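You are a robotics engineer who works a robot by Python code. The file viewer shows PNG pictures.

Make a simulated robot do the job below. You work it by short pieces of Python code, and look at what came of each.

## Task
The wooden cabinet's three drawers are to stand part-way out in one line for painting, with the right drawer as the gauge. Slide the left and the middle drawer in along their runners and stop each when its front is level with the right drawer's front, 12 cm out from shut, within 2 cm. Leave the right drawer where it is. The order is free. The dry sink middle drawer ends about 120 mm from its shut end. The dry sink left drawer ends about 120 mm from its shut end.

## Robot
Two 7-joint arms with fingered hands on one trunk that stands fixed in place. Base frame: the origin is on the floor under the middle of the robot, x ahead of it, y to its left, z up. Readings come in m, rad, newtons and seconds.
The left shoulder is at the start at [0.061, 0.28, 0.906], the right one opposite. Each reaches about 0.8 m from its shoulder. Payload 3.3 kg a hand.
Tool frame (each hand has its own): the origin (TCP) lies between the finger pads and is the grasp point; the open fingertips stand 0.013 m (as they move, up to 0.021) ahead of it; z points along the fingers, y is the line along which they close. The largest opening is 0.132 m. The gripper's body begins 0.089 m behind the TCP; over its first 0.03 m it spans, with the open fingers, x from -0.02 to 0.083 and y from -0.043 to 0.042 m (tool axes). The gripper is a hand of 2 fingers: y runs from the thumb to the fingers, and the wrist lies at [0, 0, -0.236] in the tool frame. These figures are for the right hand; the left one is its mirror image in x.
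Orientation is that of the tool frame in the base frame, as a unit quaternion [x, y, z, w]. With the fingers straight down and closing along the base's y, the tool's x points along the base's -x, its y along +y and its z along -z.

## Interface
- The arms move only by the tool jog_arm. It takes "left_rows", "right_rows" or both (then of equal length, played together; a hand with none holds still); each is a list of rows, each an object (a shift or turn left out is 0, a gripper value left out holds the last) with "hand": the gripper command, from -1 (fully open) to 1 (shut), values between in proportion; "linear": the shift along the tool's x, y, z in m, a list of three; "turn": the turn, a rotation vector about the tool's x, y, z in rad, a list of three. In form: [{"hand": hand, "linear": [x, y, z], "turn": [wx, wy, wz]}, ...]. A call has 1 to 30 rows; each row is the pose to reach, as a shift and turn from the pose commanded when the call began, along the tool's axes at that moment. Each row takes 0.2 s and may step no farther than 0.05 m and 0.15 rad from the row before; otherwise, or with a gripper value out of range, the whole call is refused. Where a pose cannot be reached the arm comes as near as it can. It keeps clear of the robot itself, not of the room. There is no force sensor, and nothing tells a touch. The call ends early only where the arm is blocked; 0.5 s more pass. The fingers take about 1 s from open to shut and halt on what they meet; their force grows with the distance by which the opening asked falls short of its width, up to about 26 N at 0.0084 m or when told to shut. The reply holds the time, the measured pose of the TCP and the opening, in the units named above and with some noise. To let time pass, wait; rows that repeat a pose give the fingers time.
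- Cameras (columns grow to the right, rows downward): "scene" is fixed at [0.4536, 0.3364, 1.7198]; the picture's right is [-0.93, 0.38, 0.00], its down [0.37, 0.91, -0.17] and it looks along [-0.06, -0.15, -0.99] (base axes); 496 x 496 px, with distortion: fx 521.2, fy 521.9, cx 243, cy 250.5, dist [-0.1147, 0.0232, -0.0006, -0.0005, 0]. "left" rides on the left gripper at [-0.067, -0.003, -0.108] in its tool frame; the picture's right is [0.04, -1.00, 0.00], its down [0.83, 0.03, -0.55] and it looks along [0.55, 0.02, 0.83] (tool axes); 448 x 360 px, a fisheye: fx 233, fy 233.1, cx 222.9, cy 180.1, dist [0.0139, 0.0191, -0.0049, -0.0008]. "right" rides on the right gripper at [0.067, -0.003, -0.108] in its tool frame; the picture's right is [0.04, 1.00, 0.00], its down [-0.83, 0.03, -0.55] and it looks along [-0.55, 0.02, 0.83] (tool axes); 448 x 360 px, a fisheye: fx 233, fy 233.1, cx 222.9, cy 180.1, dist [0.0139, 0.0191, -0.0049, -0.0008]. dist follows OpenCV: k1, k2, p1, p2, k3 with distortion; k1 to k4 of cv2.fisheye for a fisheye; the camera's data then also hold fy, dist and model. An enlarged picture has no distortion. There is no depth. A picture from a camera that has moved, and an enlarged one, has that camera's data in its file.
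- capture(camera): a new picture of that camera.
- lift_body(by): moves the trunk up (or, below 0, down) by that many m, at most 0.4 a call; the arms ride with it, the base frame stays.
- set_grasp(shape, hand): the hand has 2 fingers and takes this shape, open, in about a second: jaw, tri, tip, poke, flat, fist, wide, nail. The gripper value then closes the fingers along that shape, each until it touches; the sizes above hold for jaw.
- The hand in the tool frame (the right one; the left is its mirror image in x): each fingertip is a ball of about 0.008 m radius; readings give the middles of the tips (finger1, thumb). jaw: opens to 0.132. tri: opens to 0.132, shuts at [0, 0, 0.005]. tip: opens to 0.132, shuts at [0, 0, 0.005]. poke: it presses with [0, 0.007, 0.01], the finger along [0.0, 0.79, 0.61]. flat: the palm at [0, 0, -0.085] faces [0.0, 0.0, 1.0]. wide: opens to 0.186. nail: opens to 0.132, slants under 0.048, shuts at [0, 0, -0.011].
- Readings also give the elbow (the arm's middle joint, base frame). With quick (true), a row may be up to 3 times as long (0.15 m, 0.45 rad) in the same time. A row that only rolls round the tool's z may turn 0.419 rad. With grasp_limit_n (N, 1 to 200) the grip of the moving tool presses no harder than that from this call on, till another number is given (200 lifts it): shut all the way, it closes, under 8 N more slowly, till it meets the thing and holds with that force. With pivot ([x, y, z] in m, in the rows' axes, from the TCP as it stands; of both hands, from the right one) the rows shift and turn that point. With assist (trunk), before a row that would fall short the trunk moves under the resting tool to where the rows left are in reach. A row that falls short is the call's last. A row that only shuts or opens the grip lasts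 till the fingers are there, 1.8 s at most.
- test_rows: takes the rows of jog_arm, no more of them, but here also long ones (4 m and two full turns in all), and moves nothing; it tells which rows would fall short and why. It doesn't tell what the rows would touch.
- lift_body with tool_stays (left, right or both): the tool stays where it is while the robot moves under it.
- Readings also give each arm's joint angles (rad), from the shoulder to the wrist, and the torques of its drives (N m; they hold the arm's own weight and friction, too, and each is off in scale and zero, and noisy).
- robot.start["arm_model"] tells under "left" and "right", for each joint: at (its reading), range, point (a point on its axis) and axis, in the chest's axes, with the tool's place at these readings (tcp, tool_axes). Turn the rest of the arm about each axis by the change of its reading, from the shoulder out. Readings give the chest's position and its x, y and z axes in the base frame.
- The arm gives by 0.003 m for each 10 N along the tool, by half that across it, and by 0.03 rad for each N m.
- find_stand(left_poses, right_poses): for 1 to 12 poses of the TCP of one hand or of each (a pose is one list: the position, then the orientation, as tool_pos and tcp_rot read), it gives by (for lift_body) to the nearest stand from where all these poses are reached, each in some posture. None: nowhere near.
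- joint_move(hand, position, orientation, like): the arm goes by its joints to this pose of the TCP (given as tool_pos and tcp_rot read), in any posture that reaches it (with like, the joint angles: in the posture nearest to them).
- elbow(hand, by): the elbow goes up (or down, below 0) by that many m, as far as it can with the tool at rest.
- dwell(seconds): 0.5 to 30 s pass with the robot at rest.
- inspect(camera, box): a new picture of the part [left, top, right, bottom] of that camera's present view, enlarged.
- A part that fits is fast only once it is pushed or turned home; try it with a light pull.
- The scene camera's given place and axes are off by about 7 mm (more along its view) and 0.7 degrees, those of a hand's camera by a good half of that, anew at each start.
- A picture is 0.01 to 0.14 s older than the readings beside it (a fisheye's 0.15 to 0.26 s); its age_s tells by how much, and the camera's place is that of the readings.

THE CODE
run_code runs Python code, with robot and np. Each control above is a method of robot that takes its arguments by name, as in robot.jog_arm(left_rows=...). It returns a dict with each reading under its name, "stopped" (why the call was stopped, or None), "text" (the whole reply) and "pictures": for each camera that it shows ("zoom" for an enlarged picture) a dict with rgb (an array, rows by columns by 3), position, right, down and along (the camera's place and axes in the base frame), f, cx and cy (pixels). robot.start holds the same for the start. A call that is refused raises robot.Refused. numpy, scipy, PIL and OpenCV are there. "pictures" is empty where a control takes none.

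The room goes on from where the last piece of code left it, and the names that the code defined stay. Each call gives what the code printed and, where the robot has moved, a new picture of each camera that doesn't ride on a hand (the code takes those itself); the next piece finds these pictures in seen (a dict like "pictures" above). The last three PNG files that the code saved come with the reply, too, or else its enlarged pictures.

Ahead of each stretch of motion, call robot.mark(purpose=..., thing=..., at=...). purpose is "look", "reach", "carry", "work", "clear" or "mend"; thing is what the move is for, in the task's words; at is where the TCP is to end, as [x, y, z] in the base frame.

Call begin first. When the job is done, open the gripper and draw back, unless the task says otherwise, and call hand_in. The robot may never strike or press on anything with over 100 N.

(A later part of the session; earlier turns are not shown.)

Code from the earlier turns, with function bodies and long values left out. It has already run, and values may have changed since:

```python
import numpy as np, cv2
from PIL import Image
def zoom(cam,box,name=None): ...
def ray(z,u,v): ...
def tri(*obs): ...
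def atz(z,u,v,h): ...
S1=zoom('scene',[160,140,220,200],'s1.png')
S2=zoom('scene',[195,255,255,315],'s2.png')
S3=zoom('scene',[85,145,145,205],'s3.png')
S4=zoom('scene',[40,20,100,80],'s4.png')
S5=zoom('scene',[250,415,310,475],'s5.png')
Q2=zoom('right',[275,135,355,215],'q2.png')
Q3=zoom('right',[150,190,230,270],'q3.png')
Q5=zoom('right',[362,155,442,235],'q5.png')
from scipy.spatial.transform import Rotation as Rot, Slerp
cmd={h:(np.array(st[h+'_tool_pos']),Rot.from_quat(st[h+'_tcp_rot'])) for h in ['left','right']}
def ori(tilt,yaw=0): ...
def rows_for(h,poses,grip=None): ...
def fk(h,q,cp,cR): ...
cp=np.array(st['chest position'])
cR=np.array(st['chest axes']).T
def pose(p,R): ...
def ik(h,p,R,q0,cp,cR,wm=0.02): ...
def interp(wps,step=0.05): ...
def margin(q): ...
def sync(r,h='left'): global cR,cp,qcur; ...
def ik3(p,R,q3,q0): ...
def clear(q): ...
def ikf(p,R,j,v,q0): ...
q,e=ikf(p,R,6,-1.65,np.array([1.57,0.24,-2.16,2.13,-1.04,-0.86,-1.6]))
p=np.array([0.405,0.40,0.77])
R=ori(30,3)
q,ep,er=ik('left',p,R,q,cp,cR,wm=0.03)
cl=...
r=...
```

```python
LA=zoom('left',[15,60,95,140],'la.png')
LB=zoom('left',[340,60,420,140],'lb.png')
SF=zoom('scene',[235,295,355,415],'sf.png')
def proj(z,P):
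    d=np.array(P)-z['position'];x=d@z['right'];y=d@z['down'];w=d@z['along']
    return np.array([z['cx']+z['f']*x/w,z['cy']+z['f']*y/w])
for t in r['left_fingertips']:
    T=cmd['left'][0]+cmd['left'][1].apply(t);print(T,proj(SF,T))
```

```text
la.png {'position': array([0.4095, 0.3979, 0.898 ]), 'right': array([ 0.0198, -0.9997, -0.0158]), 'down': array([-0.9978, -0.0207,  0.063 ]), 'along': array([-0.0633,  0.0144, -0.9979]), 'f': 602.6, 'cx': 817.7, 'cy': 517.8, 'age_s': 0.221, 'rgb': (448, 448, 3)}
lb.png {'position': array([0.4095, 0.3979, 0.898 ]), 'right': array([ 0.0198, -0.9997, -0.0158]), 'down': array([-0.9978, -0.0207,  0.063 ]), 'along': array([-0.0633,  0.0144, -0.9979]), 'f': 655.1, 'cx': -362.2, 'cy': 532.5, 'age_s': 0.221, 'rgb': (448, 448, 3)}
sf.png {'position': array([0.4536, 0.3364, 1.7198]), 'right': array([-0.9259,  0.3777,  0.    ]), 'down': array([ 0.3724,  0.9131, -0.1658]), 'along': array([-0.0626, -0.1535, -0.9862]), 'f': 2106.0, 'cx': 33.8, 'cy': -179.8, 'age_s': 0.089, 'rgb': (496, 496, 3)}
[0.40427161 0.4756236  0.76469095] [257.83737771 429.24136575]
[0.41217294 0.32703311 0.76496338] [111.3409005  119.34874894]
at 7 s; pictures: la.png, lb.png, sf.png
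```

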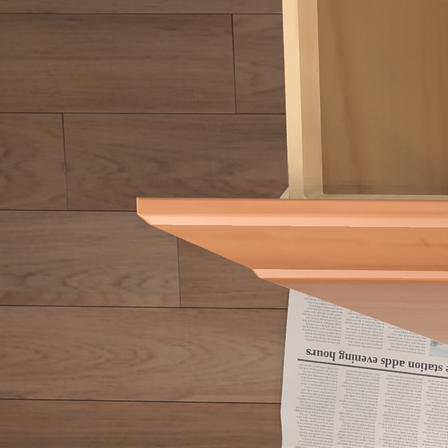

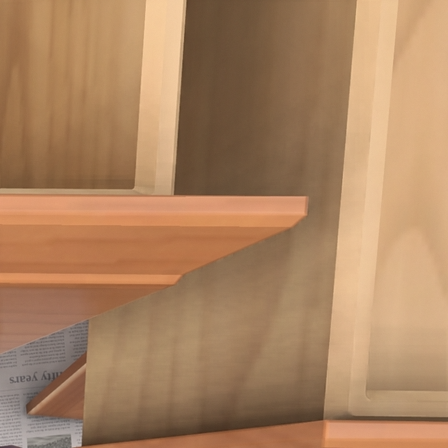

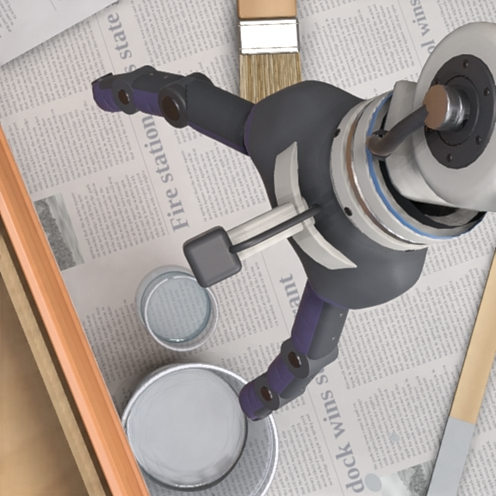

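```python
print(tri((LA,137,198),(Q5,342,245)),tri((LB,308,197),(Q2,247,362)))
for h in [0.745,0.75,0.755]:
    print(h,atz(LA,137,198,h),atz(LB,308,197,h),'face',atz(LA,258,277,h-0.017),atz(LB,174,284,h-0.017),'mid back',atz(LB,400,420,h))
RL=ori(30,3);RM=ori(32,-10)
wp=[cmd['left'],([0.435,0.402,0.695],RL),([0.55,0.402,0.695],RL),([0.40,0.32,0.70],ori(30,-2)),([0.36,0.24,0.70],ori(31,-6)),([0.36,0.14,0.70],RM),([0.385,0.105,0.695],RM),([0.55,0.105,0.695],RM),([0.42,0.16,0.76],RM)]
print(robot.test_rows(left_rows=rows_for('left',wp[1:]))['text'])
```

```text
(array([0.4781, 0.5757, 0.7417]), [0.0003, 0.0003]) (array([0.4781, 0.2509, 0.7434]), [0.0006, 0.0006])
0.745 [0.4765 0.5722 0.745 ] [0.4779 0.252  0.745 ] face [0.4629 0.5583 0.728 ] [0.4639 0.2671 0.728 ] mid back [0.429  0.2273 0.745 ]
0.75 [0.4743 0.5665 0.75  ] [0.4757 0.2568 0.75  ] face [0.4614 0.5535 0.733 ] [0.4623 0.271  0.733 ] mid back [0.4284 0.2329 0.75  ]
0.755 [0.4721 0.5608 0.755 ] [0.4735 0.2615 0.755 ] face [0.4598 0.5488 0.738 ] [0.4607 0.2748 0.738 ] mid back [0.4278 0.2385 0.755 ]
every row is in reach
left fingertips at the last pose, as now bent (base frame): [[0.435, 0.231, 0.755], [0.408, 0.084, 0.755]]
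at 7 s; pictures: scene
```

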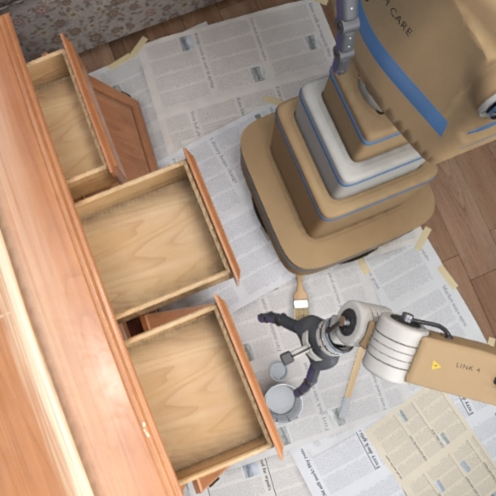

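```python
def go(poses,grip=None,h='left'):
    r=robot.jog_arm(**{h+'_rows':rows_for(h,poses,grip)})
    print(r['stopped'],r['time_s'],r[h+'_tool_pos'],r[h+'_tcp_rot'],r[h+'_grip_width'],r[h+'_joint angles'],r[h+'_joint torques'],r['chest position'])
    if 'short' in r['text'] or r['stopped']: print(r['text']); sync(r,h)
    else: cmd[h]=(np.array(poses[-1][0],float),poses[-1][1])
    return r
def bez(P,t):
    P=[np.array(x,float) for x in P]
    while len(P)>1: P=[a*(1-t)+b*t for a,b in zip(P[:-1],P[1:])]
    return P[0]
def ease(t): return 0.5-0.5*np.cos(np.pi*t)
def curve(ctrl,R1,n,e=ease):
    p0,R0=cmd['left'];s=Slerp([0,1],Rot.concatenate([R0,R1]))
    return [(bez([p0]+ctrl,e(i/n)),s(min(1,e(i/n)))) for i in range(1,n+1)]
robot.mark(purpose='reach',thing='left drawer',at=[0.44,0.408,0.69])
r=go(curve([[0.41,0.406,0.70],[0.44,0.408,0.69]],RL,6),grip=1)
if not r['stopped']:
    robot.mark(purpose='work',thing='left drawer',at=[0.549,0.408,0.69])
    r=go(curve([[0.549,0.408,0.69]],RL,14),grip=1)
print(r['left_fingertips'])
L2=robot.capture(camera='left')['pictures']['left'];Image.fromarray(L2['rgb']).save('l2.png')
```

```text
None 9.1 [0.4387, 0.4076, 0.6925] [-0.025, 0.965, 0.008, 0.259] 0.099 [0.894, 1.084, -1.482, 1.689, -0.501, -0.592, -2.859] [8.45, 5.46, 4.95, 1.68, 0.78, -0.19, 0.01] [0.0096, 0.0001, 1.1612]
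None 12.4 [0.5464, 0.4061, 0.6904] [-0.019, 0.967, 0.006, 0.254] 0.0301 [1.159, 0.775, -1.667, 1.147, -0.567, -0.302, -2.854] [14.15, 3.13, 5.64, -0.78, 1.51, -0.66, 0.17] [0.0083, 0.0016, 1.159]
[[0.0003, -0.0094, -0.0032], [0.0004, -0.0409, 0.0049]]
at 13 s; pictures: scene, l2.png
```

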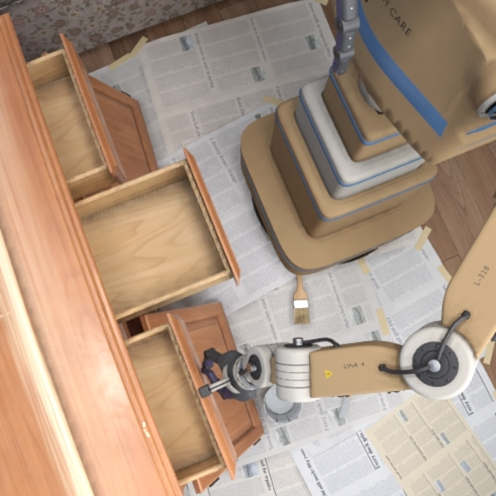

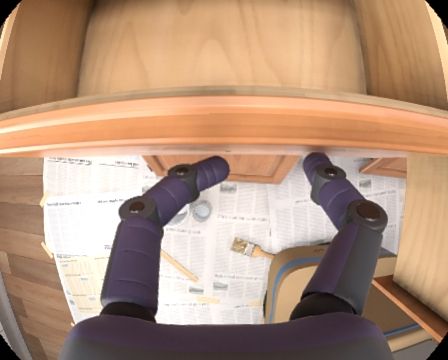

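```python
T1=zoom('scene',[145,295,205,355],'t1.png')
T2=zoom('scene',[200,436,260,496],'t2.png')
```

```text
t1.png {'position': array([0.4536, 0.3364, 1.7198]), 'right': array([-0.9259,  0.3777,  0.    ]), 'down': array([ 0.3724,  0.9131, -0.1658]), 'along': array([-0.0626, -0.1535, -0.9862]), 'f': 4247.8, 'cx': 805.7, 'cy': -362.6, 'age_s': 0.11, 'rgb': (496, 496, 3)}
t2.png {'position': array([0.4536, 0.3364, 1.7198]), 'right': array([-0.9259,  0.3777,  0.    ]), 'down': array([ 0.3724,  0.9131, -0.1658]), 'along': array([-0.0626, -0.1535, -0.9862]), 'f': 4047.2, 'cx': 351.3, 'cy': -1460.7, 'age_s': 0.11, 'rgb': (496, 496, 3)}
at 14 s; pictures: t1.png, t2.png
```

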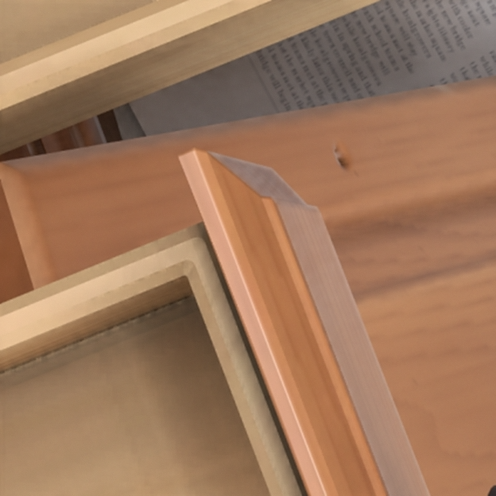

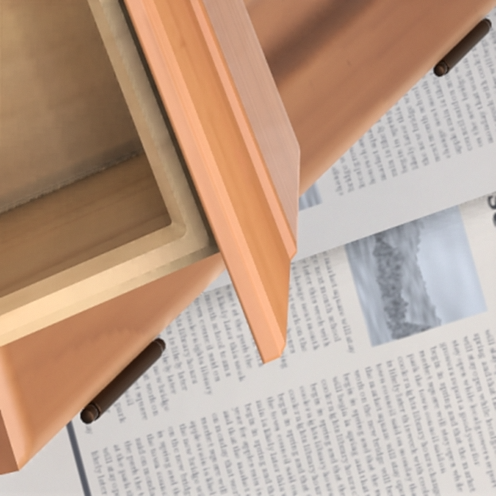

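```python
h=0.745
print('right',atz(S4,165,120,h),atz(S3,214,231,h))
print('left now',atz(T1,179,157,h),atz(T2,263,363,h))
print('left before',atz(S2,154,327,h),atz(S5,250,369,h))
print('mid',atz(S1,190,70,h),atz(S2,343,208,h))
```

```text
right [ 0.5753 -0.3904  0.745 ] [ 0.5741 -0.0567  0.745 ]
left now [0.5694 0.2419 0.745 ] [0.5688 0.5658 0.745 ]
left before [0.4742 0.2414 0.745 ] [0.4741 0.5659 0.745 ]
mid [ 0.4243 -0.0491  0.745 ] [0.4243 0.2324 0.745 ]
at 14 s; pictures: none, as the robot has not moved
```

```python
from scipy.interpolate import CubicSpline
def spline(wps,R1,n):
    W=np.array([cmd['left'][0]]+wps,float);d=np.r_[0,np.cumsum(np.linalg.norm(np.diff(W,axis=0),axis=1))];cs=CubicSpline(d/d[-1],W,bc_type='natural')
    s=Slerp([0,1],Rot.concatenate([cmd['left'][1],R1]))
    return [(cs(ease(i/n)),s(min(1,ease(i/n)))) for i in range(1,n+1)]
P2=spline([[0.47,0.395,0.695],[0.395,0.33,0.70],[0.366,0.235,0.70],[0.368,0.15,0.695],[0.388,0.108,0.69]],RM,17)
hp=[(x,y,z) for (xs,ys,z) in [(0.008,0.018,0.013),(0.012,0.035,-0.02),(0.022,0.05,-0.05),(0.022,0.05,-0.09)] for x in(-xs,xs) for y in(-ys,ys)]
lo=np.array([0.412,-0.04,0.61]);hi=np.array([0.7,0.245,0.75])
prev=cmd['left'][0]
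for p,R in P2:
    pts=p+R.apply(hp);d=np.linalg.norm(np.maximum(0,np.maximum(lo-pts,pts-hi)),axis=1).min()
    print(p.round(3),round(d,3),round(np.linalg.norm(p-prev),3));prev=p
print(robot.test_rows(left_rows=rows_for('left',P2+[([0.553,0.108,0.69],RM),([0.45,0.14,0.74],RM)]))['text'])
```

```text
[0.545 0.408 0.69 ] 0.11 0.004
[0.535 0.407 0.691] 0.11 0.011
[0.518 0.406 0.692] 0.109 0.017
[0.495 0.402 0.693] 0.106 0.023
[0.469 0.394 0.695] 0.099 0.028
[0.44  0.379 0.697] 0.084 0.032
[0.413 0.355 0.699] 0.061 0.036
[0.392 0.324 0.7  ] 0.042 0.038
[0.377 0.289 0.701] 0.034 0.038
[0.369 0.252 0.7  ] 0.031 0.038
[0.364 0.217 0.699] 0.033 0.036
[0.363 0.184 0.698] 0.034 0.033
[0.366 0.156 0.696] 0.03 0.028
[0.374 0.135 0.693] 0.022 0.023
[0.381 0.12  0.692] 0.014 0.017
[0.386 0.111 0.69 ] 0.009 0.011
[0.388 0.108 0.69 ] 0.007 0.004
every row is in reach
left fingertips at the last pose, as now bent (base frame): [[0.452, 0.142, 0.735], [0.448, 0.119, 0.735]]
at 14 s; pictures: scene
```

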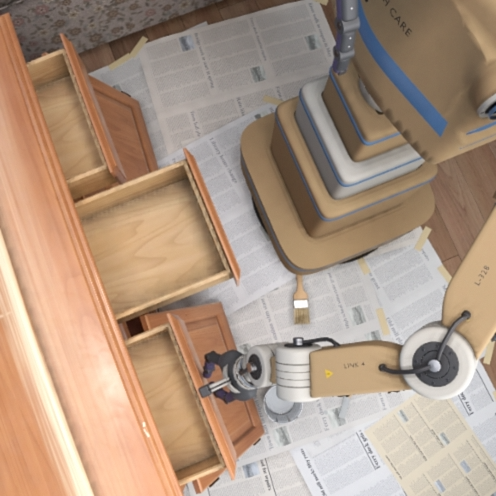

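```python
robot.mark(purpose='reach',thing='middle drawer',at=[0.388,0.108,0.69])
r=go(P2,grip=1)
print(r['left_fingertips'])
L3=robot.capture(camera='left')['pictures']['left'];Image.fromarray(L3['rgb']).save('l3.png')
T1=zoom('scene',[145,295,205,355],'t1.png')
```

```text
None 17.6 [0.3857, 0.1056, 0.6884] [0.087, 0.958, -0.021, 0.273] 0.0 [0.927, 0.368, -1.6, 1.761, -0.883, -1.145, -2.402] [10.37, -0.44, 4.26, 3.07, 0.5, -0.25, -0.02] [0.0088, 0.0006, 1.1616]
[[0.0, 0.003, 0.0049], [0.0002, -0.0059, 0.0039]]
t1.png {'position': array([0.4536, 0.3364, 1.7198]), 'right': array([-0.9259,  0.3777,  0.    ]), 'down': array([ 0.3724,  0.9131, -0.1658]), 'along': array([-0.0626, -0.1535, -0.9862]), 'f': 4247.8, 'cx': 805.7, 'cy': -362.6, 'age_s': 0.069, 'rgb': (496, 496, 3)}
at 18 s; pictures: scene, l3.png, t1.png
```

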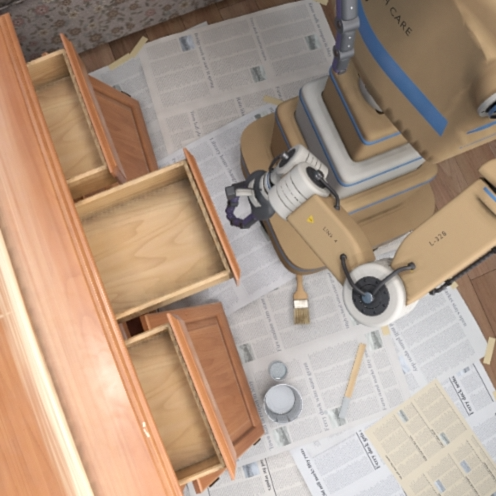

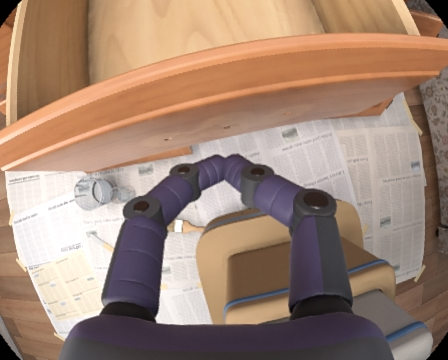

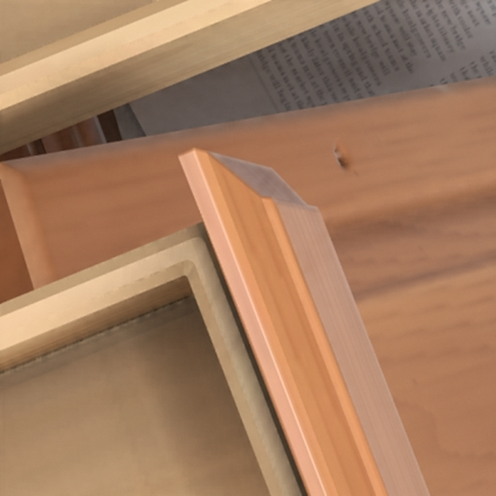

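```python
robot.mark(purpose='work',thing='middle drawer',at=[0.552,0.108,0.69])
r=go(curve([[0.552,0.108,0.69]],RM,17),grip=1)
print(r['left_fingertips'])
U1=zoom('scene',[85,150,145,210],'u1.png')
U2=zoom('scene',[135,275,195,335],'u2.png')
```

```text
None 21.4 [0.5499, 0.1068, 0.6884] [0.088, 0.958, -0.023, 0.273] 0.0 [1.168, 0.154, -1.705, 1.03, -0.661, -0.578, -2.688] [16.34, -0.68, 4.67, -0.12, 1.34, -0.77, 0.06] [0.0089, 0.0004, 1.1616]
[[0.0, 0.003, 0.0049], [0.0002, -0.0059, 0.0039]]
u1.png {'position': array([0.4536, 0.3364, 1.7198]), 'right': array([-0.9259,  0.3777,  0.    ]), 'down': array([ 0.3724,  0.9131, -0.1658]), 'along': array([-0.0626, -0.1535, -0.9862]), 'f': 4182.6, 'cx': 1285.9, 'cy': 819.3, 'age_s': 0.061, 'rgb': (496, 496, 3)}
u2.png {'position': array([0.4536, 0.3364, 1.7198]), 'right': array([-0.9259,  0.3777,  0.    ]), 'down': array([ 0.3724,  0.9131, -0.1658]), 'along': array([-0.0626, -0.1535, -0.9862]), 'f': 4247.8, 'cx': 887.2, 'cy': -198.6, 'age_s': 0.061, 'rgb': (496, 496, 3)}
at 21 s; pictures: scene, u1.png, u2.png
```

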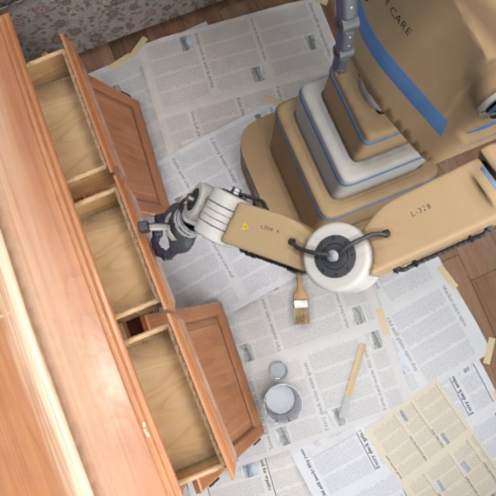

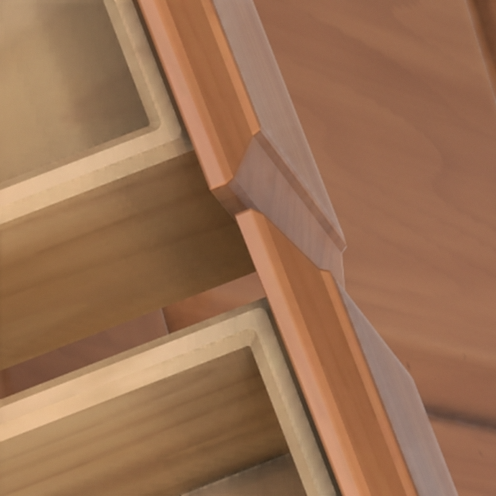

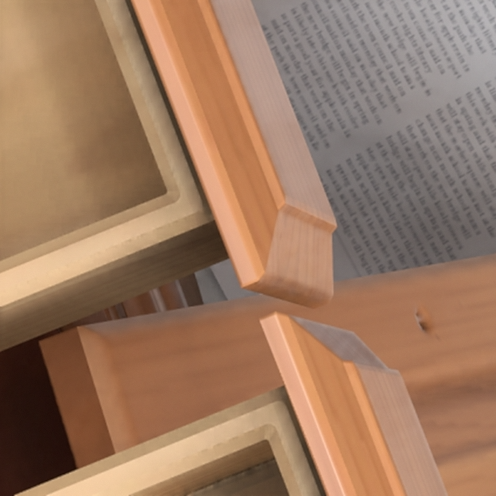

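```python
h=0.745
print('right',atz(U1,213,190,h),'mid',atz(U1,236,214,h),atz(U2,242,287,h),'left',atz(U2,260,319,h))
P3=curve([[0.47,0.12,0.70],[0.42,0.17,0.75]],ori(30,-8),9)
t=robot.test_rows(left_rows=rows_for('left',P3))['text'];print(t)
if t.startswith('every'):
    robot.mark(purpose='clear',thing='middle drawer',at=[0.42,0.17,0.75])
    r=go(P3,grip=[1,1]+[-1]*7)
V=zoom('scene',[0,0,496,496],'v.png')
V1=zoom('scene',[85,150,145,210],'u1.png')
V2=zoom('scene',[135,275,195,335],'u2.png')
```

```text
right [ 0.5742 -0.0568  0.745 ] mid [ 0.571 -0.049  0.745] [0.5706 0.2331 0.745 ] left [0.5693 0.2415 0.745 ]
every row is in reach
left fingertips at the last pose, as now bent (base frame): [[0.422, 0.171, 0.745], [0.42, 0.162, 0.746]]
None 23.6 [0.4193, 0.1671, 0.7486] [0.069, 0.963, -0.019, 0.258] 0.1312 [1.173, 0.515, -1.59, 1.908, -1.192, -0.913, -2.093] [11.76, -0.27, 5.13, 1.63, 0.25, -0.25, 0.06] [0.0089, 0.0008, 1.1615]
v.png {'position': array([0.4536, 0.3364, 1.7198]), 'right': array([-0.9259,  0.3777,  0.    ]), 'down': array([ 0.3724,  0.9131, -0.1658]), 'along': array([-0.0626, -0.1535, -0.9862]), 'f': 494.1, 'cx': 242.3, 'cy': 250.2, 'age_s': 0.113, 'rgb': (496, 496, 3)}
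u1.png {'position': array([0.4536, 0.3364, 1.7198]), 'right': array([-0.9259,  0.3777,  0.    ]), 'down': array([ 0.3724,  0.9131, -0.1658]), 'along': array([-0.0626, -0.1535, -0.9862]), 'f': 4182.6, 'cx': 1285.9, 'cy': 819.3, 'age_s': 0.113, 'rgb': (496, 496, 3)}
u2.png {'position': array([0.4536, 0.3364, 1.7198]), 'right': array([-0.9259,  0.3777,  0.    ]), 'down': array([ 0.3724,  0.9131, -0.1658]), 'along': array([-0.0626, -0.1535, -0.9862]), 'f': 4247.8, 'cx': 887.2, 'cy': -198.6, 'age_s': 0.113, 'rgb': (496, 496, 3)}
at 24 s; pictures: scene, v.png, u1.png, u2.png
```

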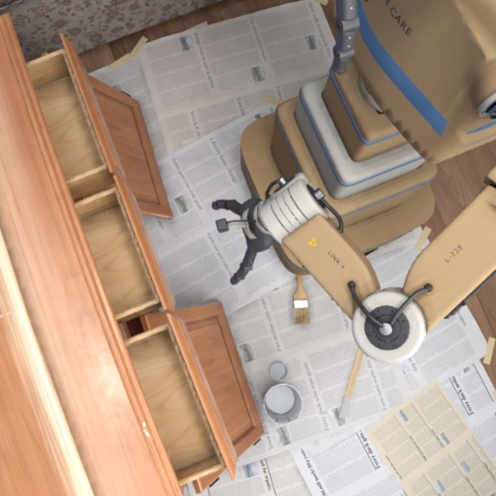

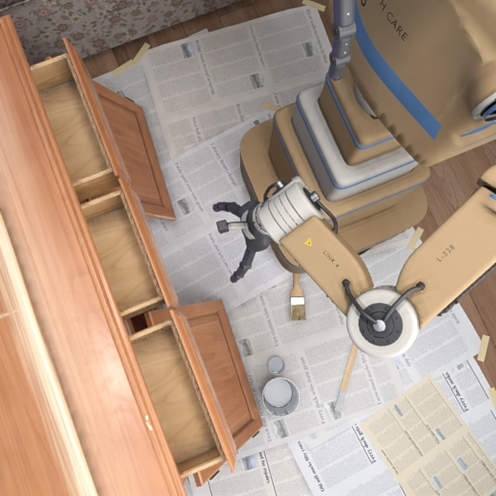

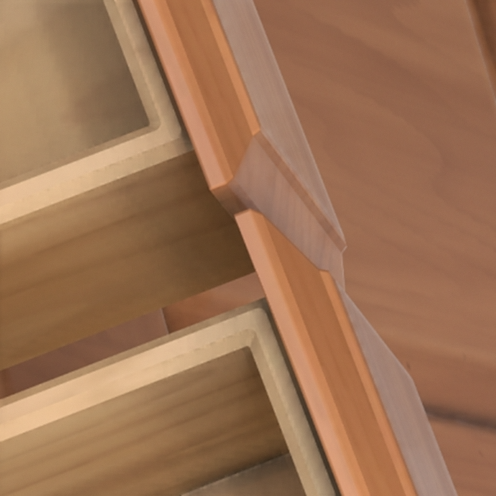

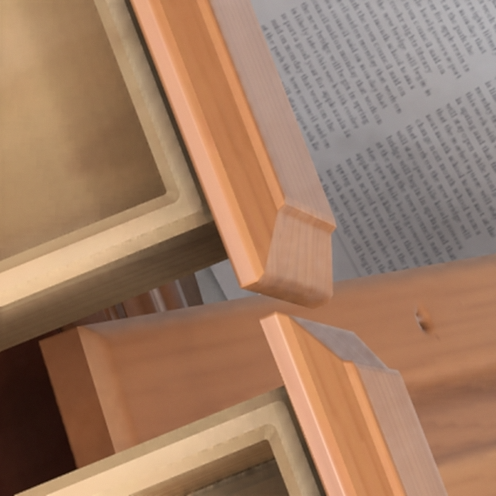

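```python
print('frame, by its foot beside the right drawer', [atz(Q3,178,230,z) for z in (0.625,0.635,0.645)])
o,d=ray(Q3,178,230); e=atz(Q3,93,240,0.735)
W=zoom('left',[0,0,448,200],'w.png')
```

```text
frame, by its foot beside the right drawer [array([ 0.6972, -0.0594,  0.625 ]), array([ 0.6864, -0.0571,  0.635 ]), array([ 0.6757, -0.0547,  0.645 ])]
w.png {'position': array([0.4227, 0.1646, 0.8773]), 'right': array([-0.1802, -0.9835, -0.0195]), 'down': array([-0.9819,  0.1787,  0.0621]), 'along': array([-0.0575,  0.0303, -0.9979]), 'f': 104.5, 'cx': 223.8, 'cy': 223.8, 'age_s': 0.211, 'rgb': (448, 448, 3)}
at 24 s; pictures: w.png
```

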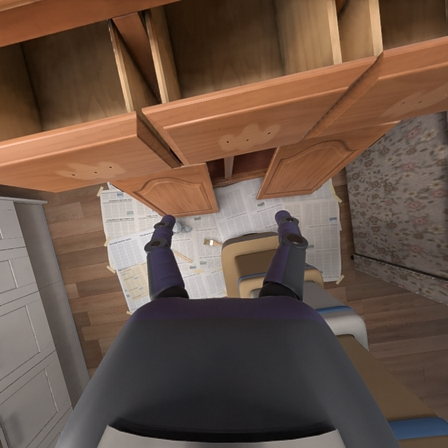

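Request:
hand_in()

```text
Handed in.
```

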